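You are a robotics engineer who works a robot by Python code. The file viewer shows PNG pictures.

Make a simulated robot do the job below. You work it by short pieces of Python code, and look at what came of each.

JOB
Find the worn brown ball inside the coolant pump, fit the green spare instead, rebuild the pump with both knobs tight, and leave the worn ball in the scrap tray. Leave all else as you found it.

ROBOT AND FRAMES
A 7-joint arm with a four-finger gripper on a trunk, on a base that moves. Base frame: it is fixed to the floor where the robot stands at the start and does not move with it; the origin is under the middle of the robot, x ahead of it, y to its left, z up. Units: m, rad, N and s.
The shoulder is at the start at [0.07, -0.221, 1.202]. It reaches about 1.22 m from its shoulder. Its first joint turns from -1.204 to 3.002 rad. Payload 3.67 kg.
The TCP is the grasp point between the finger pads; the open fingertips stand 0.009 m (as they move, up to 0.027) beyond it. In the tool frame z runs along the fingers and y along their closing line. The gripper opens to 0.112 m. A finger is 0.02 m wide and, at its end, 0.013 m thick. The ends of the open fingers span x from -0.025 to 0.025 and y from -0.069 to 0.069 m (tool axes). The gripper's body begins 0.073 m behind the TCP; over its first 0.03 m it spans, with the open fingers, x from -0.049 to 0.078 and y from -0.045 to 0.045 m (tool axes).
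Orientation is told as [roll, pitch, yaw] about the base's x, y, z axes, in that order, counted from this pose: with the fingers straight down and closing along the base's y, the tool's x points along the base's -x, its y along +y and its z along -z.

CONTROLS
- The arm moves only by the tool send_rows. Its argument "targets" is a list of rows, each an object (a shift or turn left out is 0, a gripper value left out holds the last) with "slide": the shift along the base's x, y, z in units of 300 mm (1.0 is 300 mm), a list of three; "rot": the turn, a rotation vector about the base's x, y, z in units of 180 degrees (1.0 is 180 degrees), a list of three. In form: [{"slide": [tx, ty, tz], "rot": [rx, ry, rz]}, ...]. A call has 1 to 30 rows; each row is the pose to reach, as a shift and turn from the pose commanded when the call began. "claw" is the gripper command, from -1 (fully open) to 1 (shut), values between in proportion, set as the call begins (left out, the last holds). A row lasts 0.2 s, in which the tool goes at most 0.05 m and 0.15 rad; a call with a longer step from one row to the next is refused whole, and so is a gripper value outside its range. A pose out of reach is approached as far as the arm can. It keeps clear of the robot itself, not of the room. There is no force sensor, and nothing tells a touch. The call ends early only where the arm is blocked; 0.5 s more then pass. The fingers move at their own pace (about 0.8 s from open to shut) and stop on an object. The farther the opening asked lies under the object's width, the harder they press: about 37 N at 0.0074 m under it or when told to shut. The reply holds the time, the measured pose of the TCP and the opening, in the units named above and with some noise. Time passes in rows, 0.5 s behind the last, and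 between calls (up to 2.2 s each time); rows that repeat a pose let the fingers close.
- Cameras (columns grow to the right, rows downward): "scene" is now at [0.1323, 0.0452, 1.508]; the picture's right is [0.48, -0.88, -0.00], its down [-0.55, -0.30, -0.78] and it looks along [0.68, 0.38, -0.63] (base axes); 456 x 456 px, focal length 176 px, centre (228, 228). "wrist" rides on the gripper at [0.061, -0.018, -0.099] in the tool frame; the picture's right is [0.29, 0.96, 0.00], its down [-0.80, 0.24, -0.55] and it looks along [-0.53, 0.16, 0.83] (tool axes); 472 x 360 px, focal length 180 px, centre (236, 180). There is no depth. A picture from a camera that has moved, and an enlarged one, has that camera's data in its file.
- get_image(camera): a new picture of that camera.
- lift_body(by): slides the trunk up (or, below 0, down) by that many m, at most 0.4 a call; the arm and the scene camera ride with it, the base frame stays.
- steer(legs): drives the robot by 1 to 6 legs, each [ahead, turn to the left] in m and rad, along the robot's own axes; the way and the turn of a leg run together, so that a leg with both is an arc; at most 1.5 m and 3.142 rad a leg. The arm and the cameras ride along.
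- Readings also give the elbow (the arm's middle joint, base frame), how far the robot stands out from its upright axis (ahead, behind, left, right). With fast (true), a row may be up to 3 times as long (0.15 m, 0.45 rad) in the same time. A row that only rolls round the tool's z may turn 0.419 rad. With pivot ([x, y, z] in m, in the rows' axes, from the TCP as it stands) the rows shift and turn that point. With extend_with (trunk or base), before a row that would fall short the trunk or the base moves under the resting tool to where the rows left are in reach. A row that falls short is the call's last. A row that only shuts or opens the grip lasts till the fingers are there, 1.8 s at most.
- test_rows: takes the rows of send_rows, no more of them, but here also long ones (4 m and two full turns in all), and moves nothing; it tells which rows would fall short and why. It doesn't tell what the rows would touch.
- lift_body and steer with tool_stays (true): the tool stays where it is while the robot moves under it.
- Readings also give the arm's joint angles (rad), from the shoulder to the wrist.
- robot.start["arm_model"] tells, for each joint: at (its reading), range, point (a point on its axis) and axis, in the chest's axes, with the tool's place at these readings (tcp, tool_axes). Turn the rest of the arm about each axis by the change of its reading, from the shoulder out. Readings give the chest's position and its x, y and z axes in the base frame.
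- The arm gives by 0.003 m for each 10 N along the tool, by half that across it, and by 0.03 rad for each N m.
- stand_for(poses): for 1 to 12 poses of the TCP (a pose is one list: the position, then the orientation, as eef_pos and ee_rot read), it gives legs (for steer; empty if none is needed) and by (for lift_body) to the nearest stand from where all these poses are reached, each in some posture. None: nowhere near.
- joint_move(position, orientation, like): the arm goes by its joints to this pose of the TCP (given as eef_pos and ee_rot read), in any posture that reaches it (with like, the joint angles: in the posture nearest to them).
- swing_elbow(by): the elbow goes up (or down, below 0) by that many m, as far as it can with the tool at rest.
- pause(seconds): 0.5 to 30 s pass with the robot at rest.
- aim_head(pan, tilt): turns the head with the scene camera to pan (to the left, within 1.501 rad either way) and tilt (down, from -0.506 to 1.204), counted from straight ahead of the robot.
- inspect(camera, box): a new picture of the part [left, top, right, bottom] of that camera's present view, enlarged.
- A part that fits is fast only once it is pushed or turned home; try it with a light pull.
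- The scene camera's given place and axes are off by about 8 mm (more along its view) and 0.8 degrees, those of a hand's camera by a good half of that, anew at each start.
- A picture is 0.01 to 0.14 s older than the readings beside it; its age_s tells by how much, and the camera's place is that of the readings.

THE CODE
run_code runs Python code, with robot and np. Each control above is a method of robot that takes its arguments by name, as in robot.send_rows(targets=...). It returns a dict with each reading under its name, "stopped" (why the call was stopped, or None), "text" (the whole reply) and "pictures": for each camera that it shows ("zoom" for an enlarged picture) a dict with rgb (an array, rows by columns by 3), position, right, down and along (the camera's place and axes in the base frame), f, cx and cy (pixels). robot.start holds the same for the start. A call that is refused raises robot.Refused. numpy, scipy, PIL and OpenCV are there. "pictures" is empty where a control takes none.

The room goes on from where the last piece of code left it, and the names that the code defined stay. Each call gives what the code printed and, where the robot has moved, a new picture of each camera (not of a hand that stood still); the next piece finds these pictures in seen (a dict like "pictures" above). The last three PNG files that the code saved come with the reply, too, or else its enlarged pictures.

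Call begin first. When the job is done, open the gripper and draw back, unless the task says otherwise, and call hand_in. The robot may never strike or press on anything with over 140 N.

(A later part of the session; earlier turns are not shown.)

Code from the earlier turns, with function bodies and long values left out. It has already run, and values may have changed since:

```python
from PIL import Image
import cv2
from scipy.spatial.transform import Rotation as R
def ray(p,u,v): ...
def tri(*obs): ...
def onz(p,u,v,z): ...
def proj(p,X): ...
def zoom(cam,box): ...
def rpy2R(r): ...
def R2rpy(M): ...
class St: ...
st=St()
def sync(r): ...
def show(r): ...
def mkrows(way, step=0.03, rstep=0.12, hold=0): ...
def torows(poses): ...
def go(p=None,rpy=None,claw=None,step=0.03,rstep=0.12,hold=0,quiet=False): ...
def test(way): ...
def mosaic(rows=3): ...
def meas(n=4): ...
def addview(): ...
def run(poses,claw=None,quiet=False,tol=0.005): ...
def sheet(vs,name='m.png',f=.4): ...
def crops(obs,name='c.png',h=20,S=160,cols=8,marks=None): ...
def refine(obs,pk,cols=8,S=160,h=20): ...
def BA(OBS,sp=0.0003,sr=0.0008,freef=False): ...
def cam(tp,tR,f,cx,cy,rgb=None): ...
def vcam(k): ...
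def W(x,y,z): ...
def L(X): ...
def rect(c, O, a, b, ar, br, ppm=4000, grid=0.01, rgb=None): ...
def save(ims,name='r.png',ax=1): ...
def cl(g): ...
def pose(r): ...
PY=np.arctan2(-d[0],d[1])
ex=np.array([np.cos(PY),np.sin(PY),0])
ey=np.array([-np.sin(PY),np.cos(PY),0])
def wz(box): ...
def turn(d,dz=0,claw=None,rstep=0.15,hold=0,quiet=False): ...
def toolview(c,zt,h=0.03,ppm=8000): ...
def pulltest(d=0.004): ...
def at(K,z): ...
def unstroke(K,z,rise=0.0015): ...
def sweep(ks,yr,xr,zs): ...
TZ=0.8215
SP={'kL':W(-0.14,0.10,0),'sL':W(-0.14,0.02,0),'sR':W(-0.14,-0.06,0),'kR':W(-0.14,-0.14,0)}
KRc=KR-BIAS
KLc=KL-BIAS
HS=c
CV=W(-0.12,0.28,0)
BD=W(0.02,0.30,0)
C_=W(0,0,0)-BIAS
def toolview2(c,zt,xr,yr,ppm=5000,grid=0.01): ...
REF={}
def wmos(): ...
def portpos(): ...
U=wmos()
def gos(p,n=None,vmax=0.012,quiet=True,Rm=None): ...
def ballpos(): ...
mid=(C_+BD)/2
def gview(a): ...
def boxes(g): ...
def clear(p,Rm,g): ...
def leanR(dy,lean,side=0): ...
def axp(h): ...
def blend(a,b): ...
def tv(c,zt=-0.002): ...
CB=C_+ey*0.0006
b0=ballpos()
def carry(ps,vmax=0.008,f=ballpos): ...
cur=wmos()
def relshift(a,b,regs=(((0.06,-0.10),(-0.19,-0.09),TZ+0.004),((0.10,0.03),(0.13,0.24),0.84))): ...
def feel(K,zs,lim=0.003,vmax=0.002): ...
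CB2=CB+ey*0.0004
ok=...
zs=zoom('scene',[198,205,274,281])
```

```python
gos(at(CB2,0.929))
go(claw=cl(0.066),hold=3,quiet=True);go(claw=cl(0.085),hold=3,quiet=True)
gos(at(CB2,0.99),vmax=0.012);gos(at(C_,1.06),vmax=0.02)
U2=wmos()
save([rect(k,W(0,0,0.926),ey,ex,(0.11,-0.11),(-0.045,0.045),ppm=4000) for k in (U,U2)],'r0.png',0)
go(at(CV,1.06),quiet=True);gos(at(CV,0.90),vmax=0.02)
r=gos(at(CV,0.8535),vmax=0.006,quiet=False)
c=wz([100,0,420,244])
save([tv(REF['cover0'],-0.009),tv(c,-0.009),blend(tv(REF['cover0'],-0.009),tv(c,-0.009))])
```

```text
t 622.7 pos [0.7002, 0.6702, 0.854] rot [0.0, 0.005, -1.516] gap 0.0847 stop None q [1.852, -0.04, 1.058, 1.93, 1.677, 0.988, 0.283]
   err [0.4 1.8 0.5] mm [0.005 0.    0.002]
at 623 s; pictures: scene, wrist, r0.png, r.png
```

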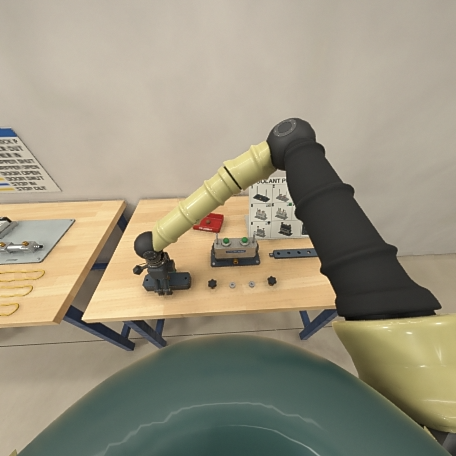

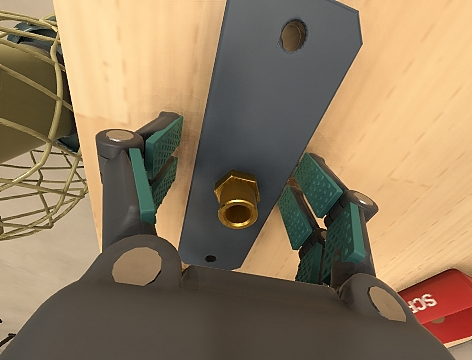

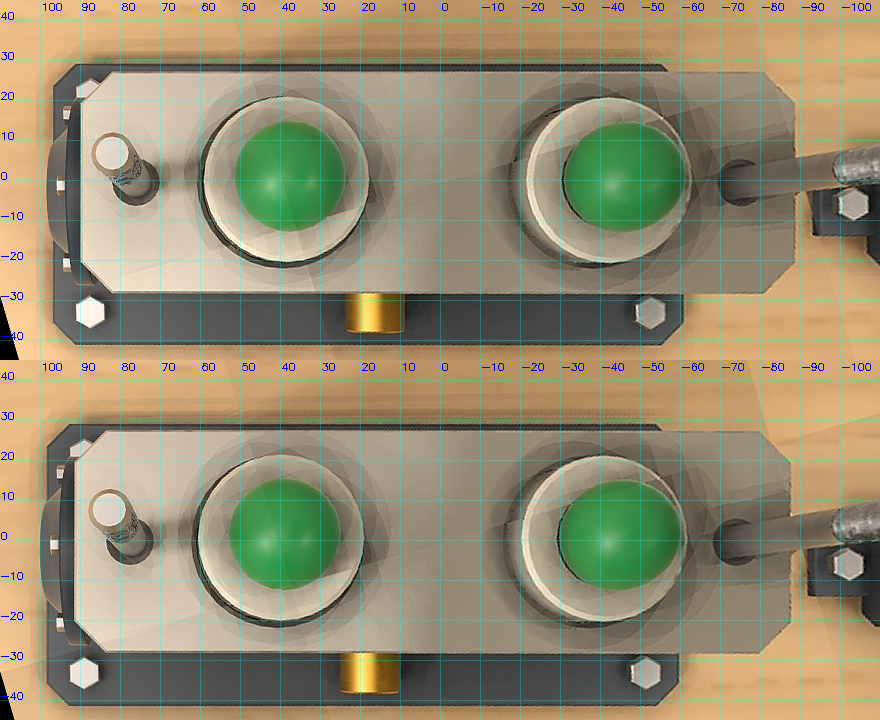

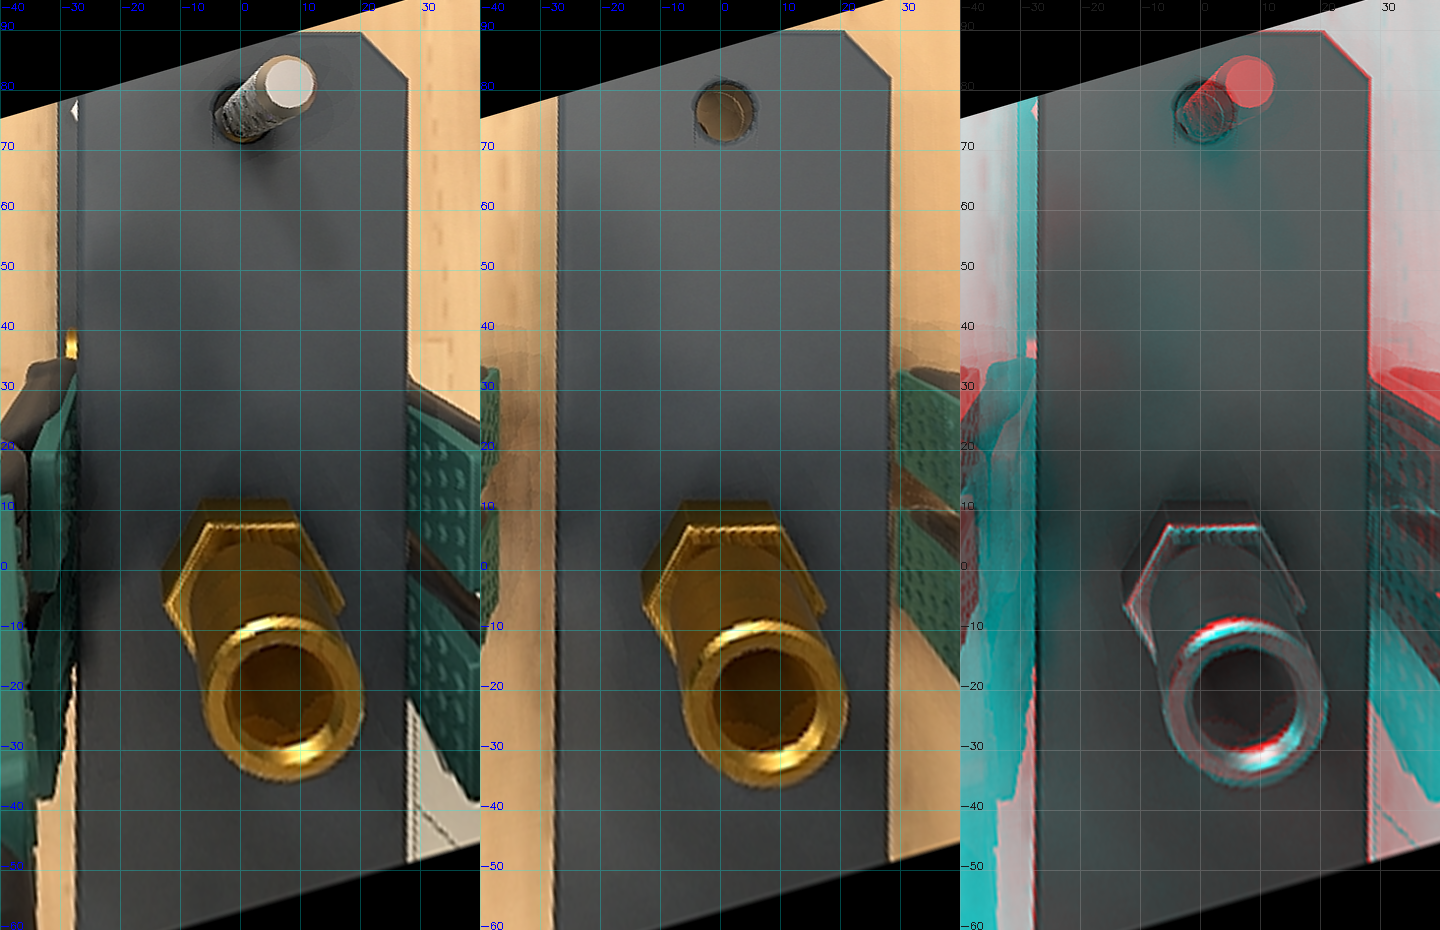

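```python
r=go(claw=1,hold=5)
def gport():
    c=wz([200,160,280,240]);return cv2.cvtColor(c['rgb'],cv2.COLOR_RGB2GRAY).astype('f4'),c['f']/180.3
g0,sc0=gport();hh,ww=g0.shape
tpl=g0[int(hh*.38):int(hh*.88),int(ww*.2):int(ww*.75)]
def portshift():
    g,_=gport();m=cv2.matchTemplate(g,tpl,cv2.TM_CCOEFF_NORMED);_,q,_,(x,y)=cv2.minMaxLoc(m)
    return np.array([(x-int(ww*.2))/sc0,q,(y-int(hh*.38))/sc0]).round(2)
b0=portshift();print(b0)
mid2=(CV+C_)/2
carry([at(CV,0.87)],0.004,portshift)
carry([at(CV,0.96),at(CV,1.06),at(mid2,1.06),at(C_,1.06)],0.008,portshift)
print(portshift())
```

```text
t 624.5 pos [0.6993, 0.6703, 0.854] rot [0.0, 0.005, -1.516] gap 0.056 stop None q [1.852, -0.038, 1.058, 1.93, 1.677, 0.986, 0.283]
   err [-0.5  1.9  0.5] mm [0.005 0.    0.002]
[0. 1. 0.]
t 626.3 pos [0.6981, 0.6698, 0.8701] rot [0.0, 0.005, -1.516] gap 0.056 stop None q [1.871, -0.03, 1.077, 1.939, 1.7, 1.0, 0.276]
t 647.2 pos [0.8348, 0.3952, 1.0609] rot [0.0, 0.005, -1.516] gap 0.056 stop None q [2.066, 0.613, 1.148, 2.068, 1.878, 1.279, -0.255]
[0.   0.96 0.  ]
at 647 s; pictures: scene, wrist, 863_zoom.png, 865_zoom.png, 866_zoom.png
```

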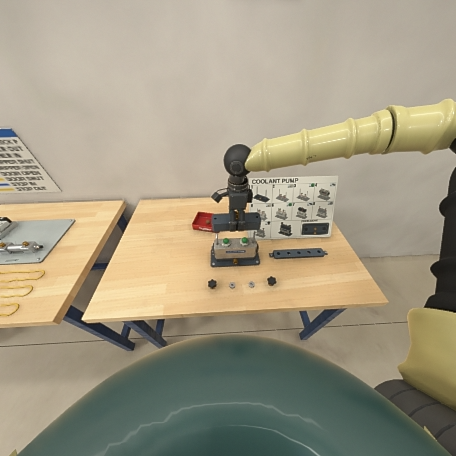

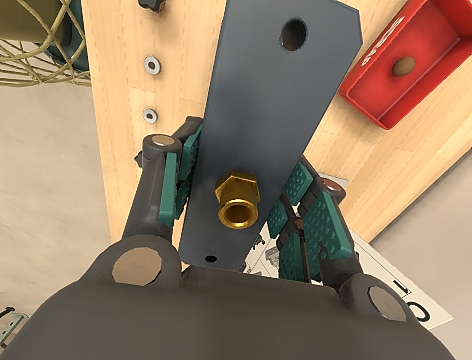

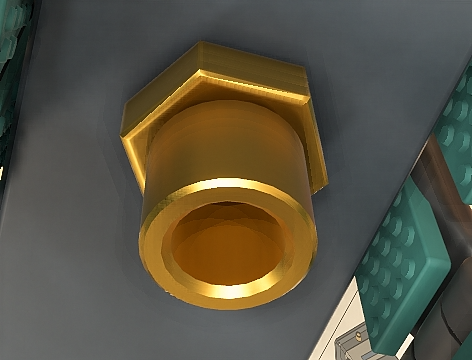

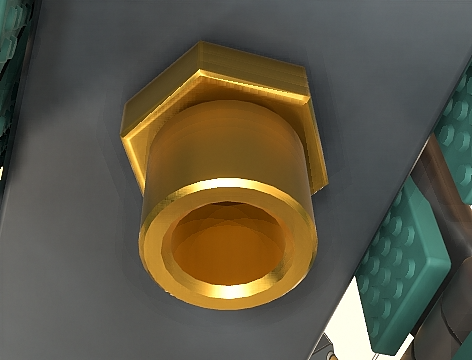

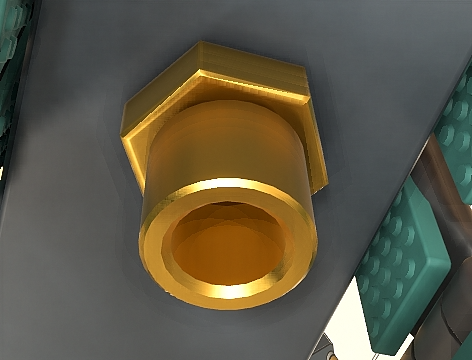

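```python
carry([at(C_,1.027)],0.004,portshift)
cur=wmos();rs=relshift(REF['cover1'],cur);print(rs,relshift(REF['cover2'],cur))
CC2_=C_+ey*0.0003
ok=feel(CC2_,[1.023,1.020,1.017,1.014,1.010,1.004]);print(portshift())
zs=zoom('scene',[198,205,274,281]);Image.fromarray(zs['rgb']).save('s0.png')
if ok: ok=feel(CC2_,[0.996,0.988,0.980,0.974,0.969,0.966,0.963,0.960,0.957,0.954],vmax=0.003)
print(portshift())
zs=zoom('scene',[198,205,274,281]);Image.fromarray(zs['rgb']).save('s.png')
```

```text
t 650.1 pos [0.8349, 0.3952, 1.0268] rot [0.0, 0.005, -1.516] gap 0.056 stop None q [2.033, 0.604, 1.119, 2.077, 1.829, 1.239, -0.237]
[(1.5, -0.03, 0.79), (1.71, 0.0, 0.37)] [(1.33, -0.63, 0.7), (0.93, -0.57, 0.54)]
1.023 [-0.2  1.3  0.3] [0.0, 0.005, -1.516]
1.02 [-0.9 -0.1  0.2] [0.0, 0.005, -1.516]
1.017 [-1.   1.9 -0.8] [0.0, 0.005, -1.516]
1.014 [-0.7  1.4 -1.3] [0.0, 0.005, -1.516]
1.01 [-0.9  2.2 -0.4] [0.0, 0.005, -1.516]
1.004 [-0.2  1.   0.2] [0.0, 0.005, -1.516]
[0.   0.96 0.  ]
0.996 [-0.4  0.9 -0.1] [0.0, 0.005, -1.516]
0.988 [-0.3  1.7 -0.3] [0.0, 0.005, -1.516]
0.98 [-0.8  2.1 -0.8] [0.0, 0.005, -1.516]
0.974 [-0.2  1.5  0. ] [0.0, 0.005, -1.516]
0.969 [-1.8  1.3  0.3] [0.0, 0.005, -1.516]
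0.966 [ 0.2  1.6 -0.5] [-0.002, 0.005, -1.515]
0.963 [-0.2  1.8 -0.8] [0.001, 0.006, -1.516]
0.96 [-0.1  1.7  0.1] [0.001, 0.006, -1.516]
0.957 [-1.   2.5 -0.6] [0.001, 0.006, -1.516]
0.954 [-0.8  2.9  2.4] [-0.002, 0.009, -1.514]
[0.   0.93 0.  ]
at 667 s; pictures: scene, wrist, s0.png, s.png
```

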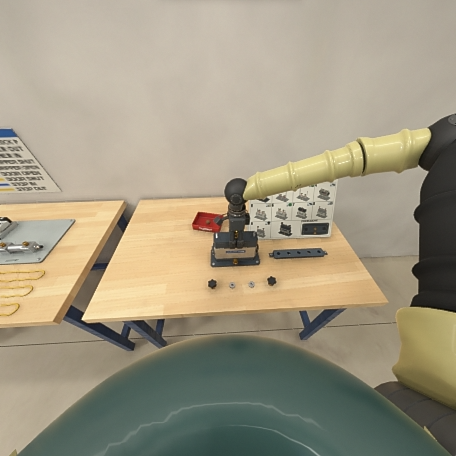

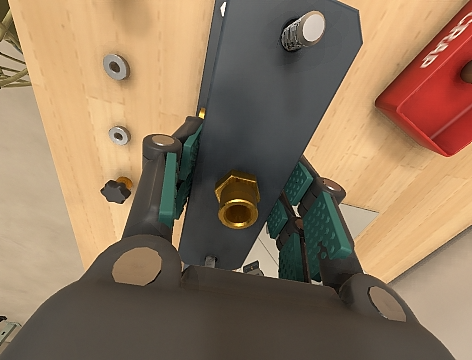

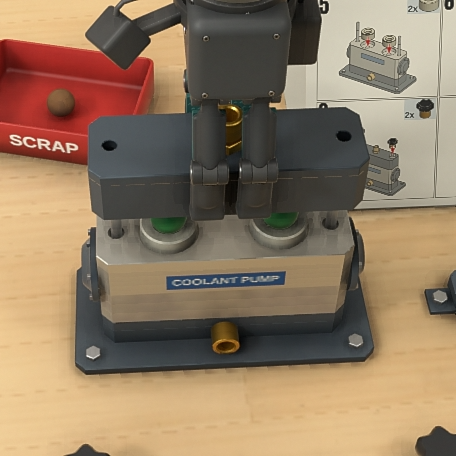

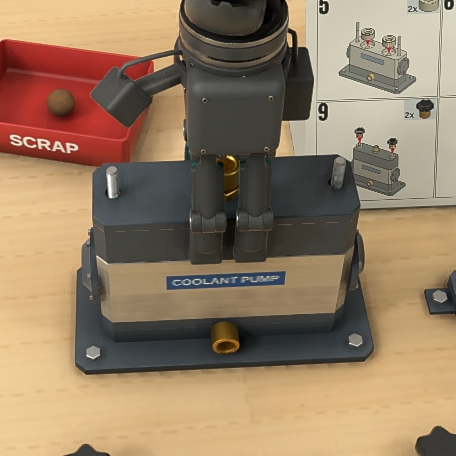

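```python
gos(at(CC2_,0.956))
go(claw=cl(0.066),hold=3,quiet=True);go(claw=cl(0.085),hold=3,quiet=True)
gos(at(CC2_,1.05),vmax=0.015)
go(at(SP['sL'],1.05),[0,0,PY],claw=cl(0.042),quiet=True)
gos(at(SP['sL'],0.87),vmax=0.025);r=gos(at(SP['sL'],0.850),vmax=0.005,quiet=False)
c=wz([170,110,310,217]);i0=toolview(c,0.0205)
r=go(claw=cl(0.016),hold=4)
r=gos(at(SP['sL'],0.875),vmax=0.005,quiet=False)
c=wz([170,110,310,217]);save([i0,toolview(c,0.0205),toolview(HS,0.0205)])
```

```text
t 680.3 pos [0.6929, 0.4095, 0.8496] rot [0.006, 0.003, 0.05] gap 0.0416 stop None q [1.735, 0.557, 1.059, 2.32, 1.381, 1.162, -1.382]
   err [-0.7  1.7 -0.4] mm [ 0.006  0.003 -0.003]
t 681.7 pos [0.6916, 0.4097, 0.8494] rot [-0.003, 0.006, 0.051] gap 0.0214 stop None q [1.737, 0.552, 1.059, 2.32, 1.384, 1.168, -1.379]
   err [-2.   1.9 -0.6] mm [-0.003  0.006 -0.002]
t 683.7 pos [0.6929, 0.4087, 0.8738] rot [-0.003, 0.006, 0.051] gap 0.0214 stop None q [1.773, 0.565, 1.091, 2.335, 1.442, 1.189, -1.393]
   err [-0.7  0.9 -1.2] mm [-0.003  0.006 -0.002]
at 684 s; pictures: scene, wrist, r.png
```

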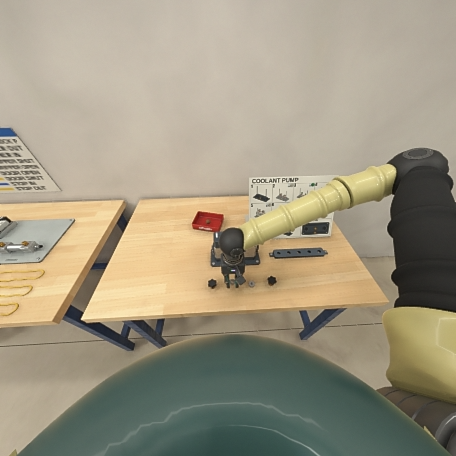

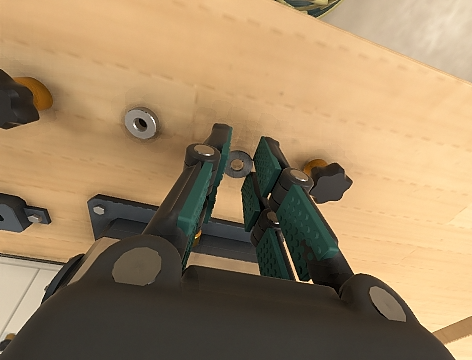

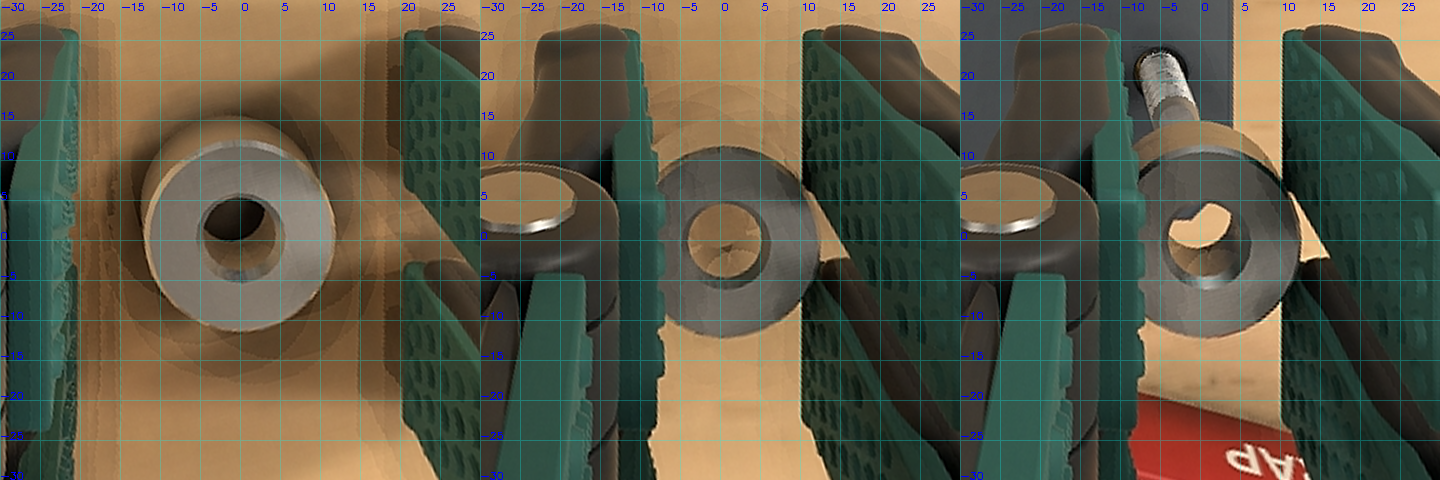

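```python
gos(at(SP['sL'],1.05),vmax=0.02);gos(at(KLc,1.05),vmax=0.02)
r=gos(at(KLc,1.0215),vmax=0.005,quiet=False)
c=wz([195,115,280,190]);save([toolview(c,0.0315,h=0.025,ppm=10000),toolview(c,0.0285,h=0.025,ppm=10000),toolview(c,1.0215-0.9665,h=0.025,ppm=10000)])
```

```text
t 691.9 pos [0.83, 0.4704, 1.0204] rot [-0.003, 0.006, 0.051] gap 0.0214 stop None q [1.911, 0.487, 1.262, 2.011, 1.792, 1.321, -1.7]
   err [-1.2  1.6 -1.1] mm [-0.003  0.006 -0.002]
at 692 s; pictures: scene, wrist, r.png
```

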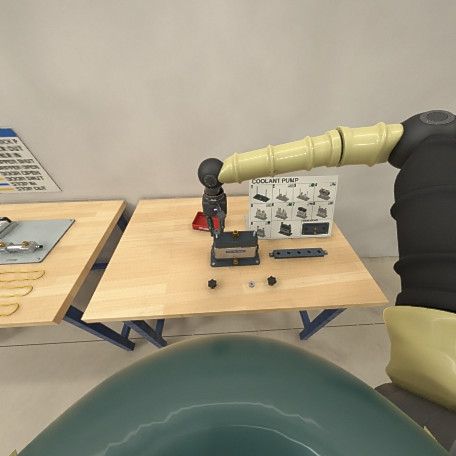

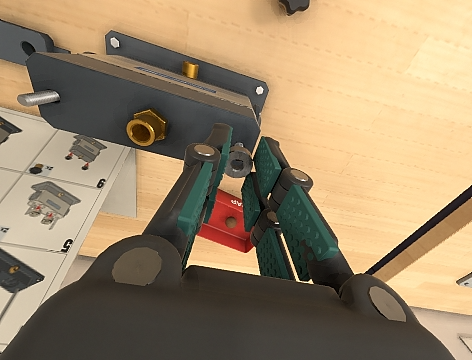

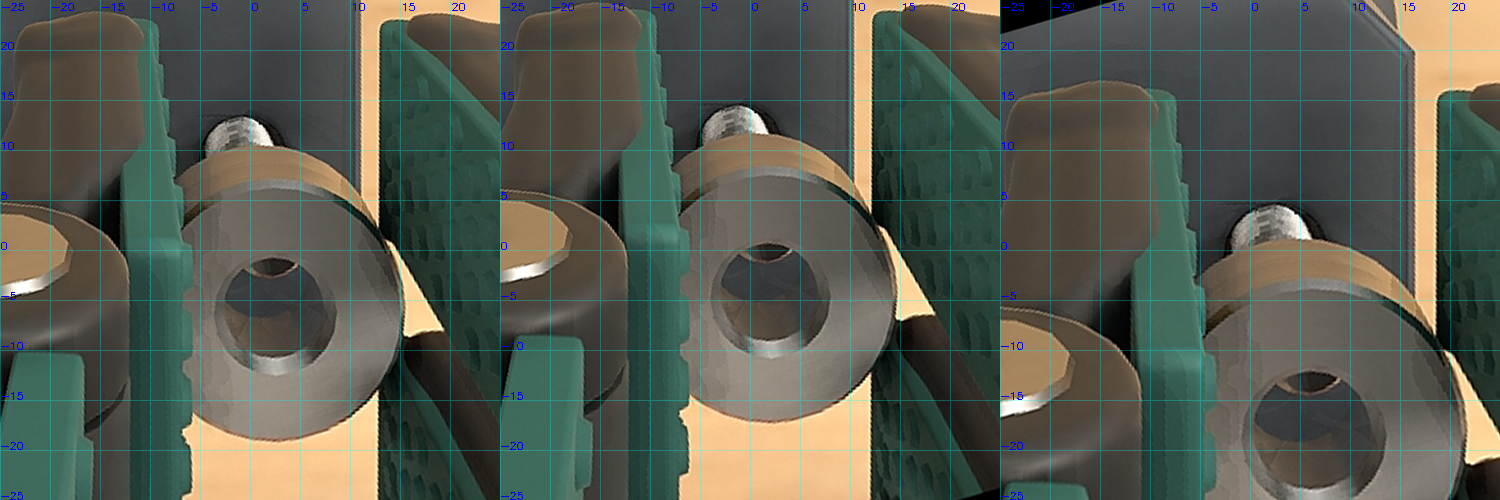

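```python
KL2=KLc+ey*0.0012-ex*0.0005
gos(at(KL2,1.0215))
ok=feel(KL2,[1.018,1.015,1.012,1.008,1.003,0.999,0.996,0.994])
c=wz([195,115,280,190]);save([toolview(c,0.0205,h=0.025,ppm=10000)])
```

```text
1.018 [-1.9  2.  -0.5] [-0.003, 0.006, 0.051]
1.015 [-1.3  2.  -0.2] [-0.003, 0.006, 0.051]
1.012 [ 0.5  1.2 -0.3] [-0.003, 0.006, 0.051]
1.008 [-0.7  2.2  0.5] [-0.003, 0.006, 0.051]
1.003 [-0.1  1.2  0.2] [-0.003, 0.006, 0.051]
0.999 [-0.3  0.8 -0.7] [-0.003, 0.006, 0.051]
0.996 [-1.2  1.1  0. ] [-0.003, 0.006, 0.051]
0.994 [-0.9  1.3  2. ] [-0.001, 0.006, 0.051]
at 700 s; pictures: scene, wrist, r.png
```

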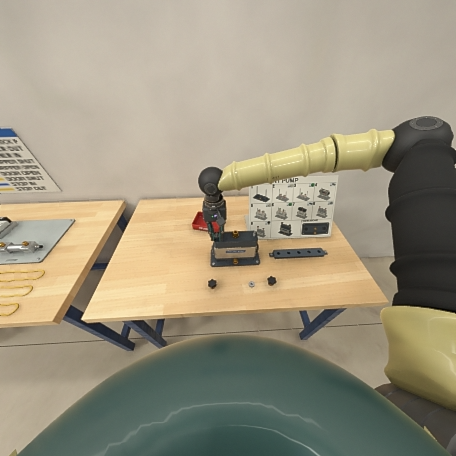

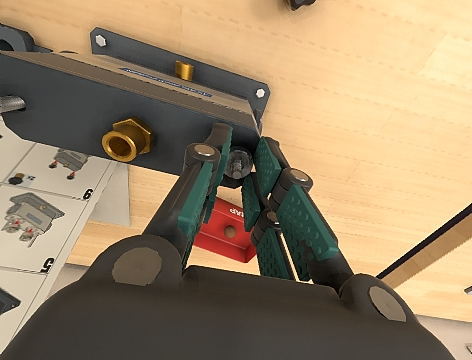

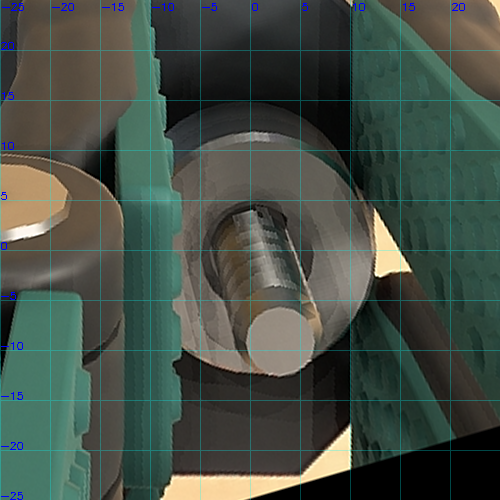

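```python
gos(at(KL2,0.9955));go(claw=cl(0.042),hold=4,quiet=True)
gos(at(KL2,1.05),vmax=0.012)
go(at(SP['sR'],1.05),quiet=True)
gos(at(SP['sR'],0.87),vmax=0.025);r=gos(at(SP['sR'],0.850),vmax=0.005,quiet=False)
c=wz([170,110,310,217]);i0=toolview(c,0.0205,h=0.025,ppm=10000)
r=go(claw=cl(0.016),hold=4)
assert 0.019<r['finger_gap']<0.025
gos(at(SP['sR'],0.875),vmax=0.005)
gos(at(SP['sR'],1.05),vmax=0.02);gos(at(KRc,1.05),vmax=0.02)
r=gos(at(KRc,1.0215),vmax=0.005,quiet=False)
c=wz([195,115,280,190]);save([i0,toolview(c,0.0205,h=0.025,ppm=10000),toolview(c,0.0315,h=0.025,ppm=10000)])
```

```text
t 710.6 pos [0.6976, 0.3301, 0.8512] rot [-0.001, 0.005, 0.05] gap 0.0416 stop None q [1.749, 0.757, 1.037, 2.382, 1.361, 1.197, -1.518]
   err [-0.2  2.2  1.2] mm [-0.001  0.005 -0.003]
t 712.2 pos [0.6977, 0.3304, 0.8512] rot [0.0, 0.005, 0.05] gap 0.0216 stop None q [1.749, 0.757, 1.037, 2.382, 1.363, 1.197, -1.52]
   err [-0.1  2.5  1.2] mm [-0.     0.005 -0.003]
t 722.1 pos [0.8382, 0.3201, 1.0216] rot [-0.001, 0.006, 0.051] gap 0.0216 stop None q [1.96, 0.78, 1.201, 2.114, 1.768, 1.36, -1.887]
   err [-0.9  1.1  0.1] mm [-0.001  0.006 -0.002]
at 722 s; pictures: scene, wrist, r.png
```

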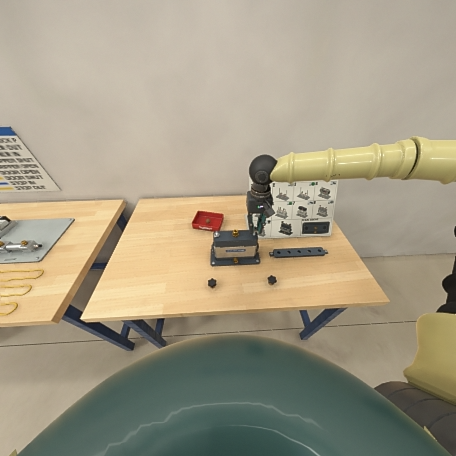

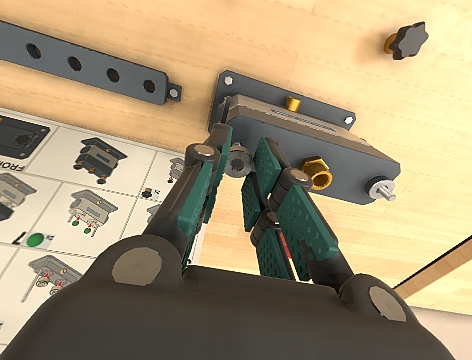

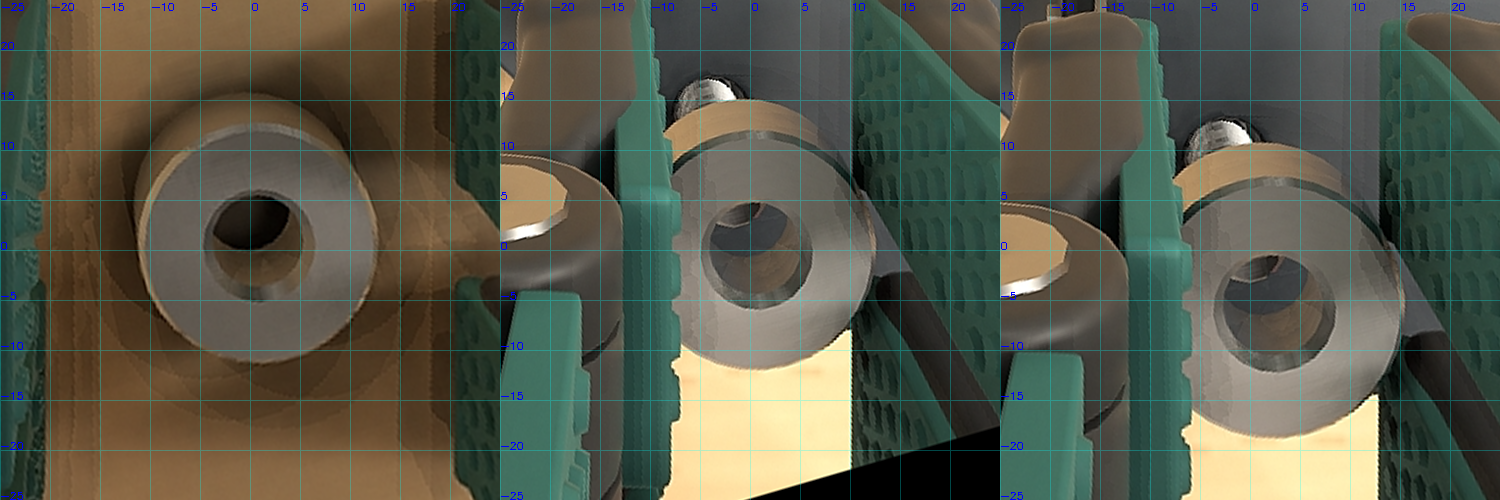

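```python
KR2=KRc-ey*0.0003-ex*0.0003
ok=feel(KR2,[1.018,1.015,1.012,1.008,1.003,0.999,0.996,0.9945])
c=wz([195,115,280,190]);i0=toolview(c,0.0205)
assert ok
gos(at(KR2,0.9957));go(claw=cl(0.042),hold=4,quiet=True)
gos(at(KR2,1.05),vmax=0.012)
go(at(SP['kL'],1.05),claw=cl(0.055),quiet=True)
gos(at(SP['kL'],0.90),vmax=0.025);r=gos(at(SP['kL'],0.865),vmax=0.008,quiet=False)
c=wz([170,110,310,217]);i1=toolview(c,0.011)
r=go(claw=1,hold=4)
r=gos(at(SP['kL'],0.89),vmax=0.005,quiet=False)
c=wz([170,110,310,217]);save([i0,i1,toolview(c,0.011)])
```

```text
1.018 [-1.   1.8 -0.4] [-0.001, 0.006, 0.051]
1.015 [-1.3  1.7 -0.4] [-0.001, 0.005, 0.051]
1.012 [-0.3  1.4  0.4] [-0.001, 0.006, 0.051]
1.008 [-0.5  1.4 -0.2] [-0.001, 0.008, 0.049]
1.003 [-0.6  2.5 -0.3] [-0.002, 0.004, 0.051]
0.999 [-0.   1.7 -0.3] [-0.002, 0.004, 0.051]
0.996 [-1.9  1.9  0.3] [-0.002, 0.004, 0.051]
0.9945 [-1.7  1.6  1.6] [-0.002, 0.004, 0.051]
t 739.6 pos [0.6897, 0.4898, 0.8653] rot [0.0, 0.004, 0.051] gap 0.0548 stop None q [1.789, 0.367, 1.094, 2.246, 1.489, 1.134, -1.3]
   err [0.4 2.2 0.3] mm [-0.     0.004 -0.002]
t 740.9 pos [0.6901, 0.4895, 0.8652] rot [0.0, 0.008, 0.051] gap 0.0356 stop None q [1.789, 0.368, 1.094, 2.246, 1.491, 1.133, -1.302]
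   err [0.8 1.9 0.2] mm [-0.     0.008 -0.002]
t 742.8 pos [0.6896, 0.4897, 0.8911] rot [0.003, 0.006, 0.05] gap 0.0356 stop None q [1.817, 0.38, 1.127, 2.258, 1.536, 1.155, -1.316]
   err [0.3 2.1 1.1] mm [ 0.003  0.006 -0.003]
at 743 s; pictures: scene, wrist, r.png
```

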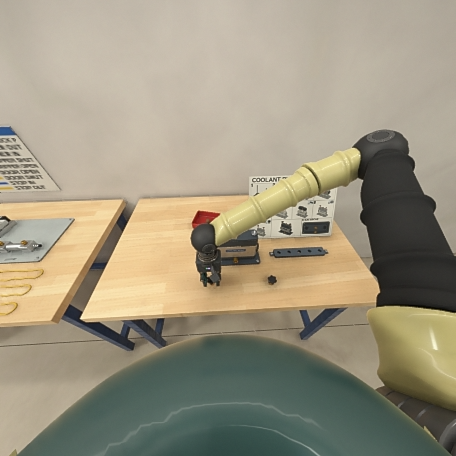

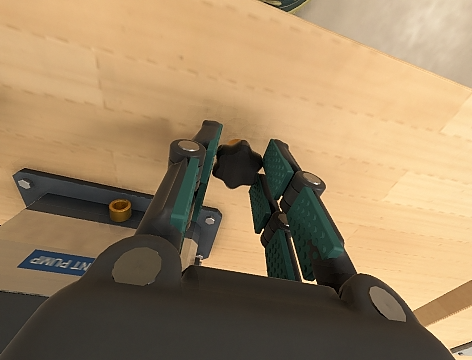

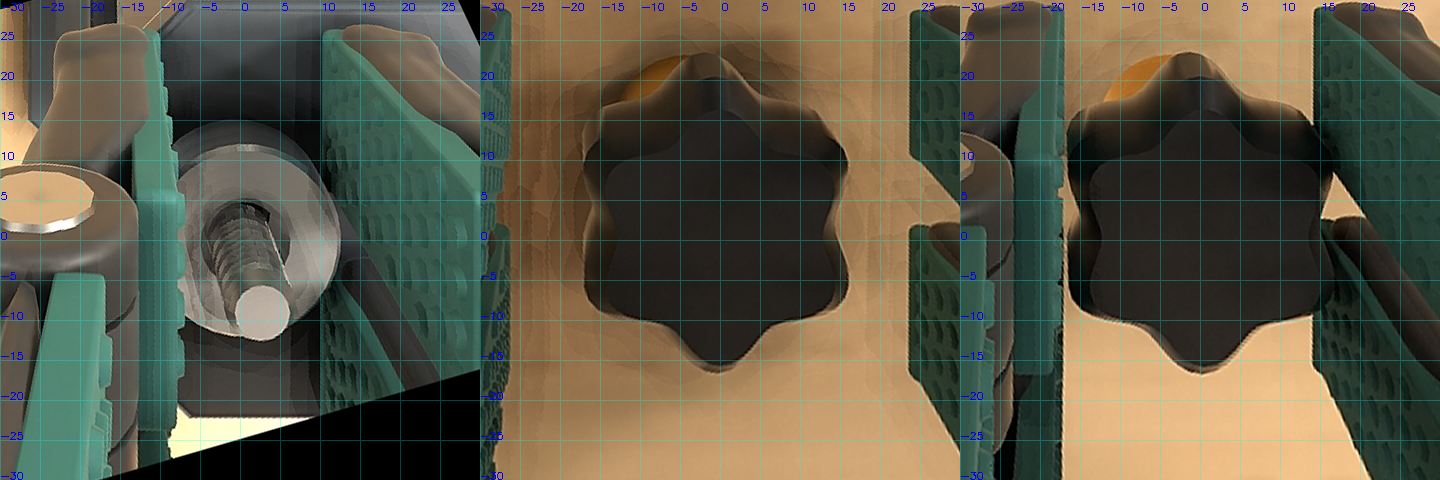

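```python
gos(at(SP['kL'],1.07),vmax=0.015);gos(at(KL2,1.07),vmax=0.015)
r=gos(at(KL2,1.040),vmax=0.005,quiet=False)
c=wz([180,105,300,205]);save([toolview(c,0.011),toolview(c,1.040-0.975)])
```

```text
t 752.4 pos [0.8293, 0.4716, 1.0404] rot [0.0, 0.006, 0.051] gap 0.0356 stop None q [1.943, 0.489, 1.272, 2.005, 1.833, 1.333, -1.712]
   err [-1.3  1.6  0.4] mm [-0.     0.006 -0.002]
at 752 s; pictures: scene, wrist, r.png
```

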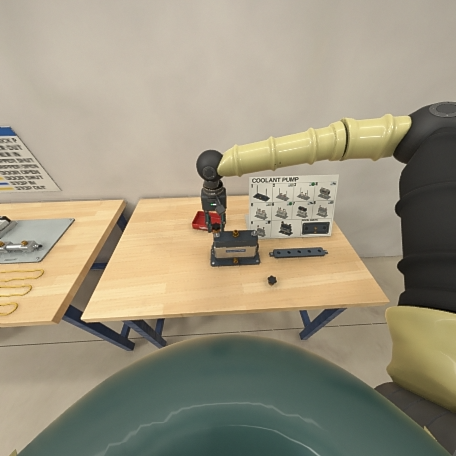

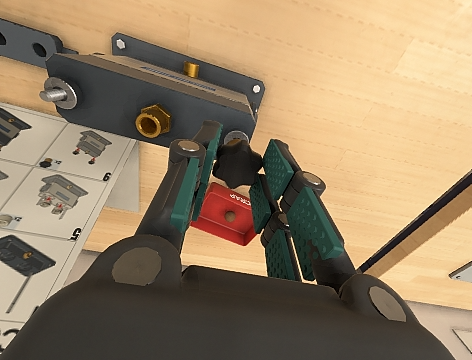

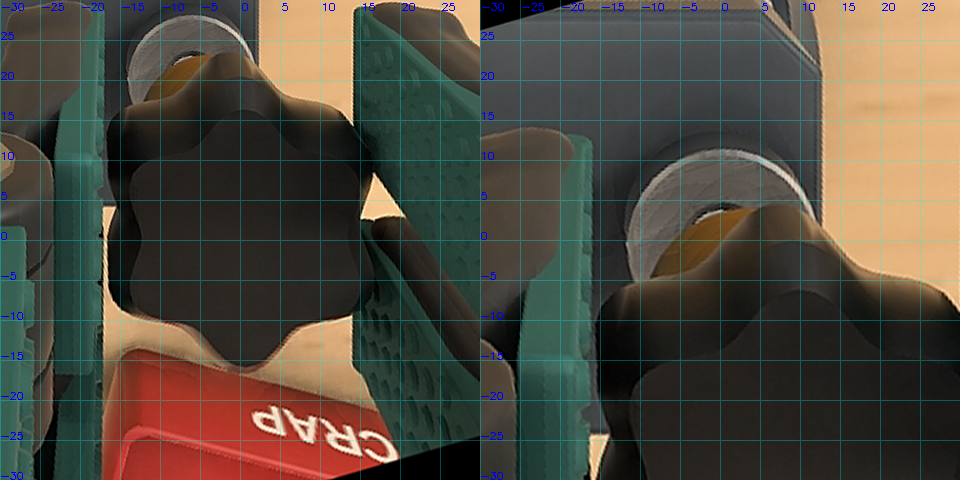

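```python
ok=feel(KL2,[1.035,1.032,1.029,1.026,1.024,1.022],lim=0.0035)
c=wz([180,105,300,205]);i0=toolview(c,0.011)
z=st.last['eef_pos'][2]
assert z<1.0275
r=turn(-np.pi/2,dz=-0.0003,rstep=0.12)
r=turn(-np.pi/2,dz=-0.0003,rstep=0.12)
c=wz([180,105,300,205]);i1=toolview(c,0.011)
d,p=pulltest(0.006)
save([i0,i1])
```

```text
1.035 [-0.9  1.1 -1.7] [0.0, 0.006, 0.051]
1.032 [-0.5  2.   0.1] [0.002, 0.006, 0.051]
1.029 [-1.5  2.2 -0.1] [0.001, 0.008, 0.051]
1.026 [-1.   1.7  0.1] [0.003, 0.005, 0.051]
1.024 [-0.2  0.8  0.4] [-0.001, 0.007, 0.051]
1.022 [-0.2  0.9  2.3] [0.001, 0.005, 0.05]
t 760.5 pos [0.83, 0.4704, 1.024] rot [-0.001, 0.004, -1.513] gap 0.0356 stop None q [2.04, 0.45, 1.134, 2.011, 1.88, 1.206, -0.173]
   err [-0.6  0.4  2.3] mm [0.004 0.001 0.005]
t 763.7 pos [0.8298, 0.472, 1.0241] rot [0.0, 0.004, -3.083] gap 0.0356 stop None q [2.19, 0.368, 0.96, 2.014, 1.997, 1.047, 1.337]
   err [-0.8  2.   2.7] mm [ 0.    -0.004  0.005]
  pull: z 1.0241 -> 1.0241 cmd 1.0274
at 765 s; pictures: scene, wrist, r.png
```

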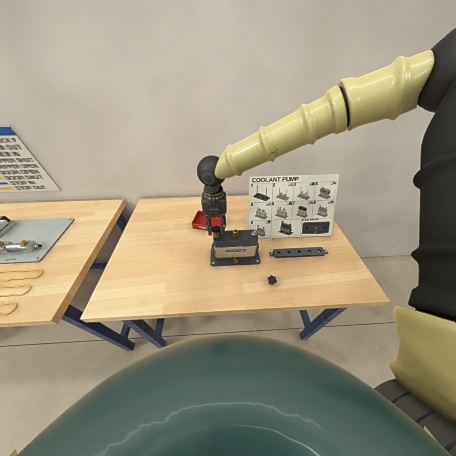

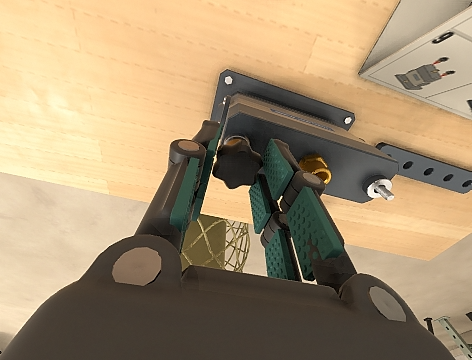

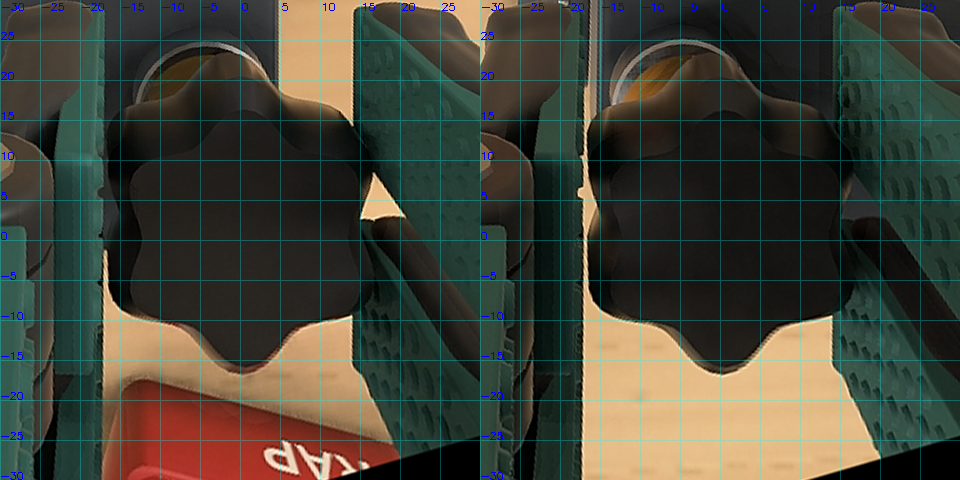

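```python
def yawlag(r): return float(R.from_matrix(rpy2R(r['ee_rot'])@st.R.T).as_rotvec()[2])
def regrip(K,z):
    go(at(K,z),step=0.003,quiet=True)
    go(claw=cl(0.055),hold=3,quiet=True)
    y=R2rpy(st.R)[2];d=(PY-y)%(2*np.pi)
    if d>5.5: d-=2*np.pi
    if abs(d)>1e-4: turn(d,rstep=0.35,quiet=True)
    return go(claw=1,hold=4,quiet=True)
def instroke(K,z,n=3,lim=0.018):
    r=regrip(K,z);out=[]
    for i in range(n):
        r=turn(-np.pi/n,dz=-0.0008/n,rstep=0.18,quiet=True);out.append(round(yawlag(r),3))
        if out[-1]>lim: break
    print('lags',out,'gap',r['finger_gap'],r['eef_pos'])
    return out[-1]<=lim
zk=1.0235;nL=0.5
for i in range(6):
    ok=instroke(KL2,zk);zk-=0.000625;nL+=0.5
    if not ok: break
print(nL)
c=wz([180,105,300,205]);save([toolview(c,0.011)])
```

```text
lags [0.001, 0.002, -0.002] gap 0.0356 [0.8298, 0.4724, 1.0241]
lags [0.002, -0.004, -0.005] gap 0.0359 [0.8285, 0.4711, 1.0226]
lags [0.0, 0.001, 0.0] gap 0.0354 [0.8304, 0.4711, 1.0213]
lags [0.002, 0.001, -0.003] gap 0.0358 [0.8285, 0.4717, 1.0216]
lags [0.002, 0.003, -0.003] gap 0.0357 [0.8284, 0.4726, 1.0196]
lags [-0.001, -0.005, -0.002] gap 0.0355 [0.83, 0.4715, 1.0207]
3.5
at 827 s; pictures: scene, wrist, r.png
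```

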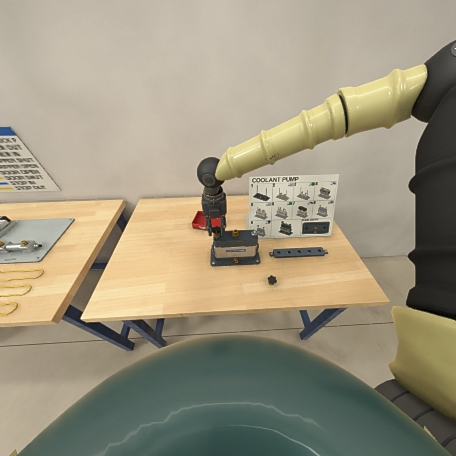

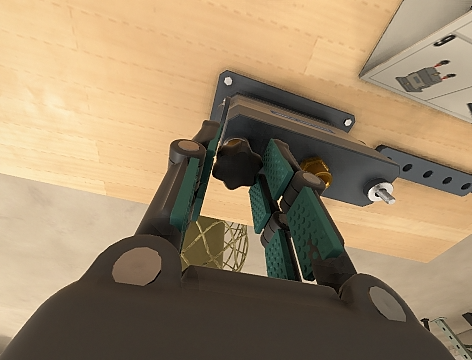

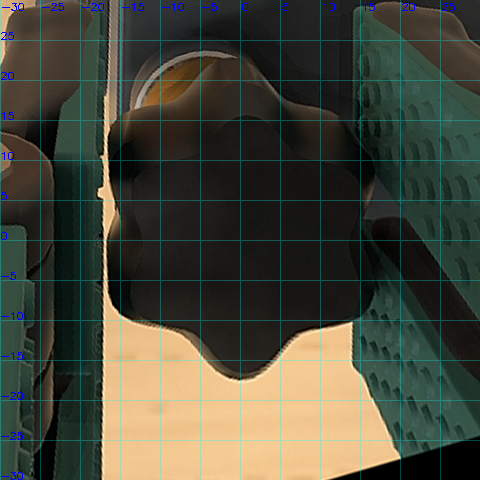

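```python
go(claw=cl(0.055),hold=3,quiet=True)
gos(at(KL2,1.07),vmax=0.015);turn(np.pi,rstep=0.35,quiet=True)
go(at(SP['kR'],1.07),[0,0,PY],quiet=True)
gos(at(SP['kR'],0.90),vmax=0.025);r=gos(at(SP['kR'],0.865),vmax=0.008,quiet=False)
c=wz([170,110,310,217]);i0=toolview(c,0.011)
r=go(claw=1,hold=4)
assert 0.033<r['finger_gap']<0.038
gos(at(SP['kR'],0.89),vmax=0.005)
gos(at(SP['kR'],1.07),vmax=0.015);gos(at(KR2,1.07),vmax=0.015)
r=gos(at(KR2,1.042),vmax=0.005,quiet=False)
c=wz([180,105,300,205]);save([i0,toolview(c,0.011),toolview(c,1.042-0.975)])
```

```text
t 838.5 pos [0.7011, 0.2491, 0.8645] rot [0.003, 0.009, 0.05] gap 0.0547 stop None q [1.707, 0.997, 1.107, 2.417, 1.363, 1.283, -1.716]
   err [-1.   1.1 -0.5] mm [ 0.003  0.009 -0.003]
t 840.1 pos [0.7017, 0.2486, 0.8636] rot [0.005, 0.009, 0.05] gap 0.0356 stop None q [1.707, 0.998, 1.107, 2.416, 1.363, 1.281, -1.719]
   err [-0.4  0.6 -1.4] mm [ 0.005  0.009 -0.003]
t 851.6 pos [0.8368, 0.3199, 1.0416] rot [0.004, 0.003, 0.052] gap 0.0356 stop None q [1.88, 0.805, 1.309, 2.115, 1.74, 1.429, -1.876]
   err [-2.   1.2 -0.4] mm [ 0.004  0.003 -0.001]
at 852 s; pictures: scene, wrist, r.png
```

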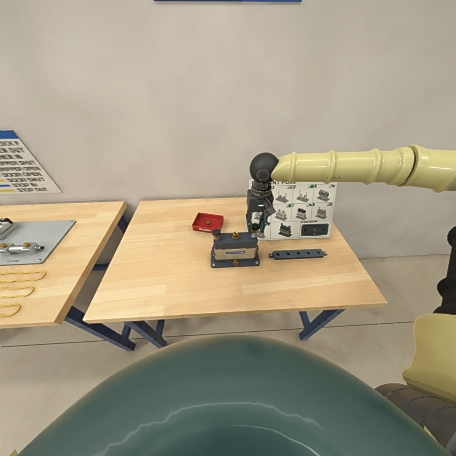

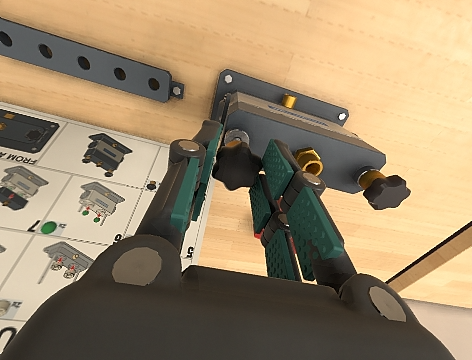

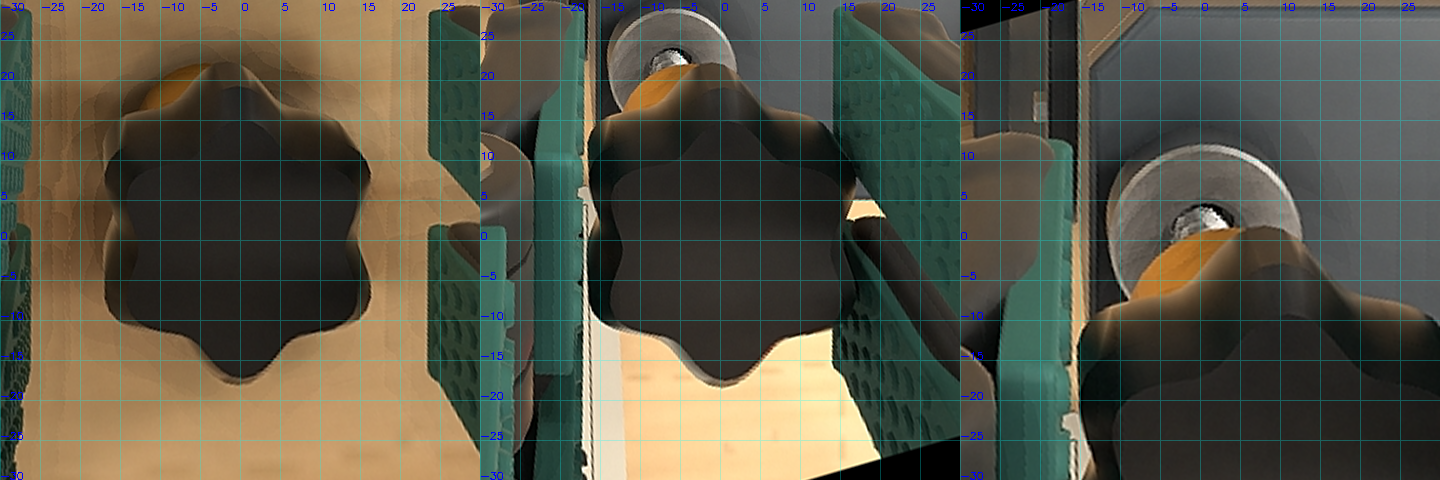

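```python
KR3=KR2-ex*0.0004
ok=feel(KR3,[1.035,1.032,1.029,1.026,1.024,1.022,1.021],lim=0.0035)
c=wz([180,105,300,205]);i0=toolview(c,0.011)
z=st.last['eef_pos'][2]
assert z<1.0275
r=turn(-np.pi/2,dz=-0.0003,rstep=0.12)
r=turn(-np.pi/2,dz=-0.0003,rstep=0.12)
c=wz([180,105,300,205]);i1=toolview(c,0.011)
d,p=pulltest(0.006)
save([i0,i1])
```

```text
1.035 [-0.9  1.   0.3] [0.004, 0.003, 0.052]
1.032 [-0.7  0.5  0.3] [0.004, 0.003, 0.052]
1.029 [-1.7  1.3 -1.2] [0.004, 0.001, 0.052]
1.026 [-0.   1.2  0. ] [0.006, 0.003, 0.052]
1.024 [-1.1  0.5  0.2] [0.002, 0.005, 0.052]
1.022 [-1.2  0.5  2.2] [0.002, 0.005, 0.052]
1.021 [-1.2  0.5  3.2] [0.002, 0.003, 0.052]
t 861.0 pos [0.8389, 0.321, 1.0237] rot [0.004, 0.003, -1.516] gap 0.0356 stop None q [1.911, 0.792, 1.237, 2.121, 1.73, 1.372, -0.309]
   err [0.5 2.3 3. ] mm [ 0.003 -0.004  0.002]
t 864.1 pos [0.8386, 0.3191, 1.0232] rot [0.002, 0.006, -3.08] gap 0.0356 stop None q [1.991, 0.77, 1.145, 2.121, 1.759, 1.314, 1.25]
   err [0.2 0.4 2.8] mm [-0.002 -0.006  0.008]
  pull: z 1.0232 -> 1.0232 cmd 1.0264
at 865 s; pictures: scene, wrist, r.png
```

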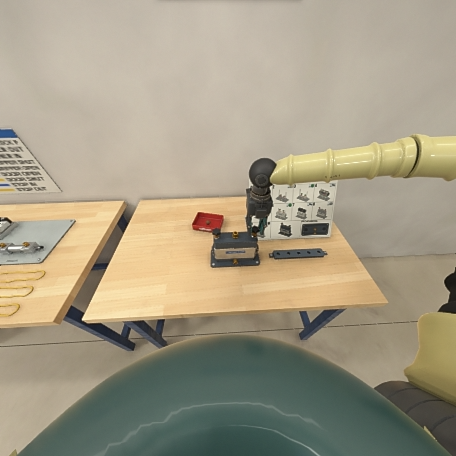

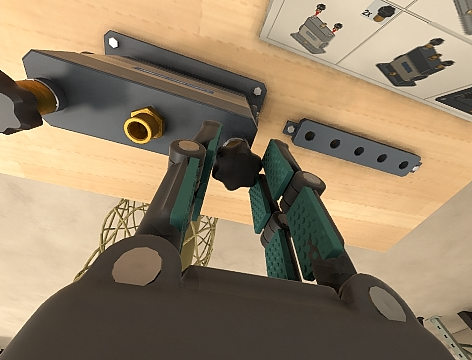

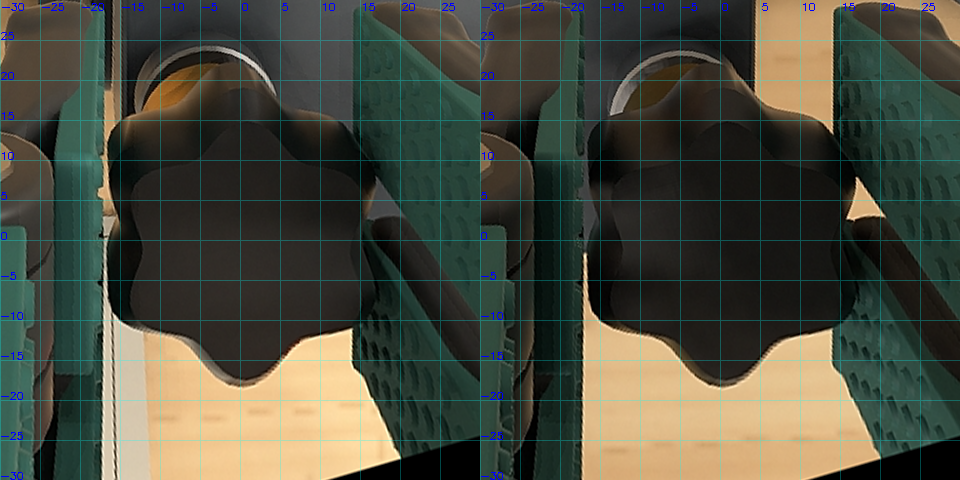

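```python
zk=1.0235;nR=0.5
for i in range(6):
    ok=instroke(KR3,zk);zk-=0.000625;nR+=0.5
    if not ok: break
print(nR)
def fine(K,z,lim,step=np.pi/18,n=18):
    r=regrip(K,z);out=[]
    for i in range(n):
        r=turn(-step,dz=-0.00125*step/2/np.pi,rstep=0.09,quiet=True);out.append(round(yawlag(r),3))
        if out[-1]>lim: break
    print('fine',len(out),'lags',out,'gap',r['finger_gap'],r['eef_pos'])
    return out[-1]>lim
hit=fine(KR3,1.0195,0.014) if ok else True
c=wz([180,105,300,205]);save([toolview(c,0.011)])
```

```text
lags [0.003, -0.004, -0.005] gap 0.0355 [0.8392, 0.3195, 1.0225]
lags [-0.003, -0.005, 0.0] gap 0.0356 [0.839, 0.3185, 1.0226]
lags [-0.004, -0.005, 0.001] gap 0.0357 [0.8388, 0.3189, 1.0221]
lags [0.003, -0.002, -0.001] gap 0.0357 [0.8383, 0.3191, 1.0212]
lags [-0.004, -0.004, -0.005] gap 0.0358 [0.8394, 0.3177, 1.0195]
lags [0.004, 0.004, -0.001] gap 0.0354 [0.8391, 0.3189, 1.02]
3.5
fine 18 lags [0.004, -0.002, 0.0, 0.002, -0.002, 0.001, 0.004, -0.003, 0.003, -0.002, 0.003, 0.003, 0.001, 0.006, 0.007, 0.009, 0.01, 0.013] gap 0.0354 [0.8393, 0.3196, 1.0183]
at 946 s; pictures: scene, wrist, r.png
```

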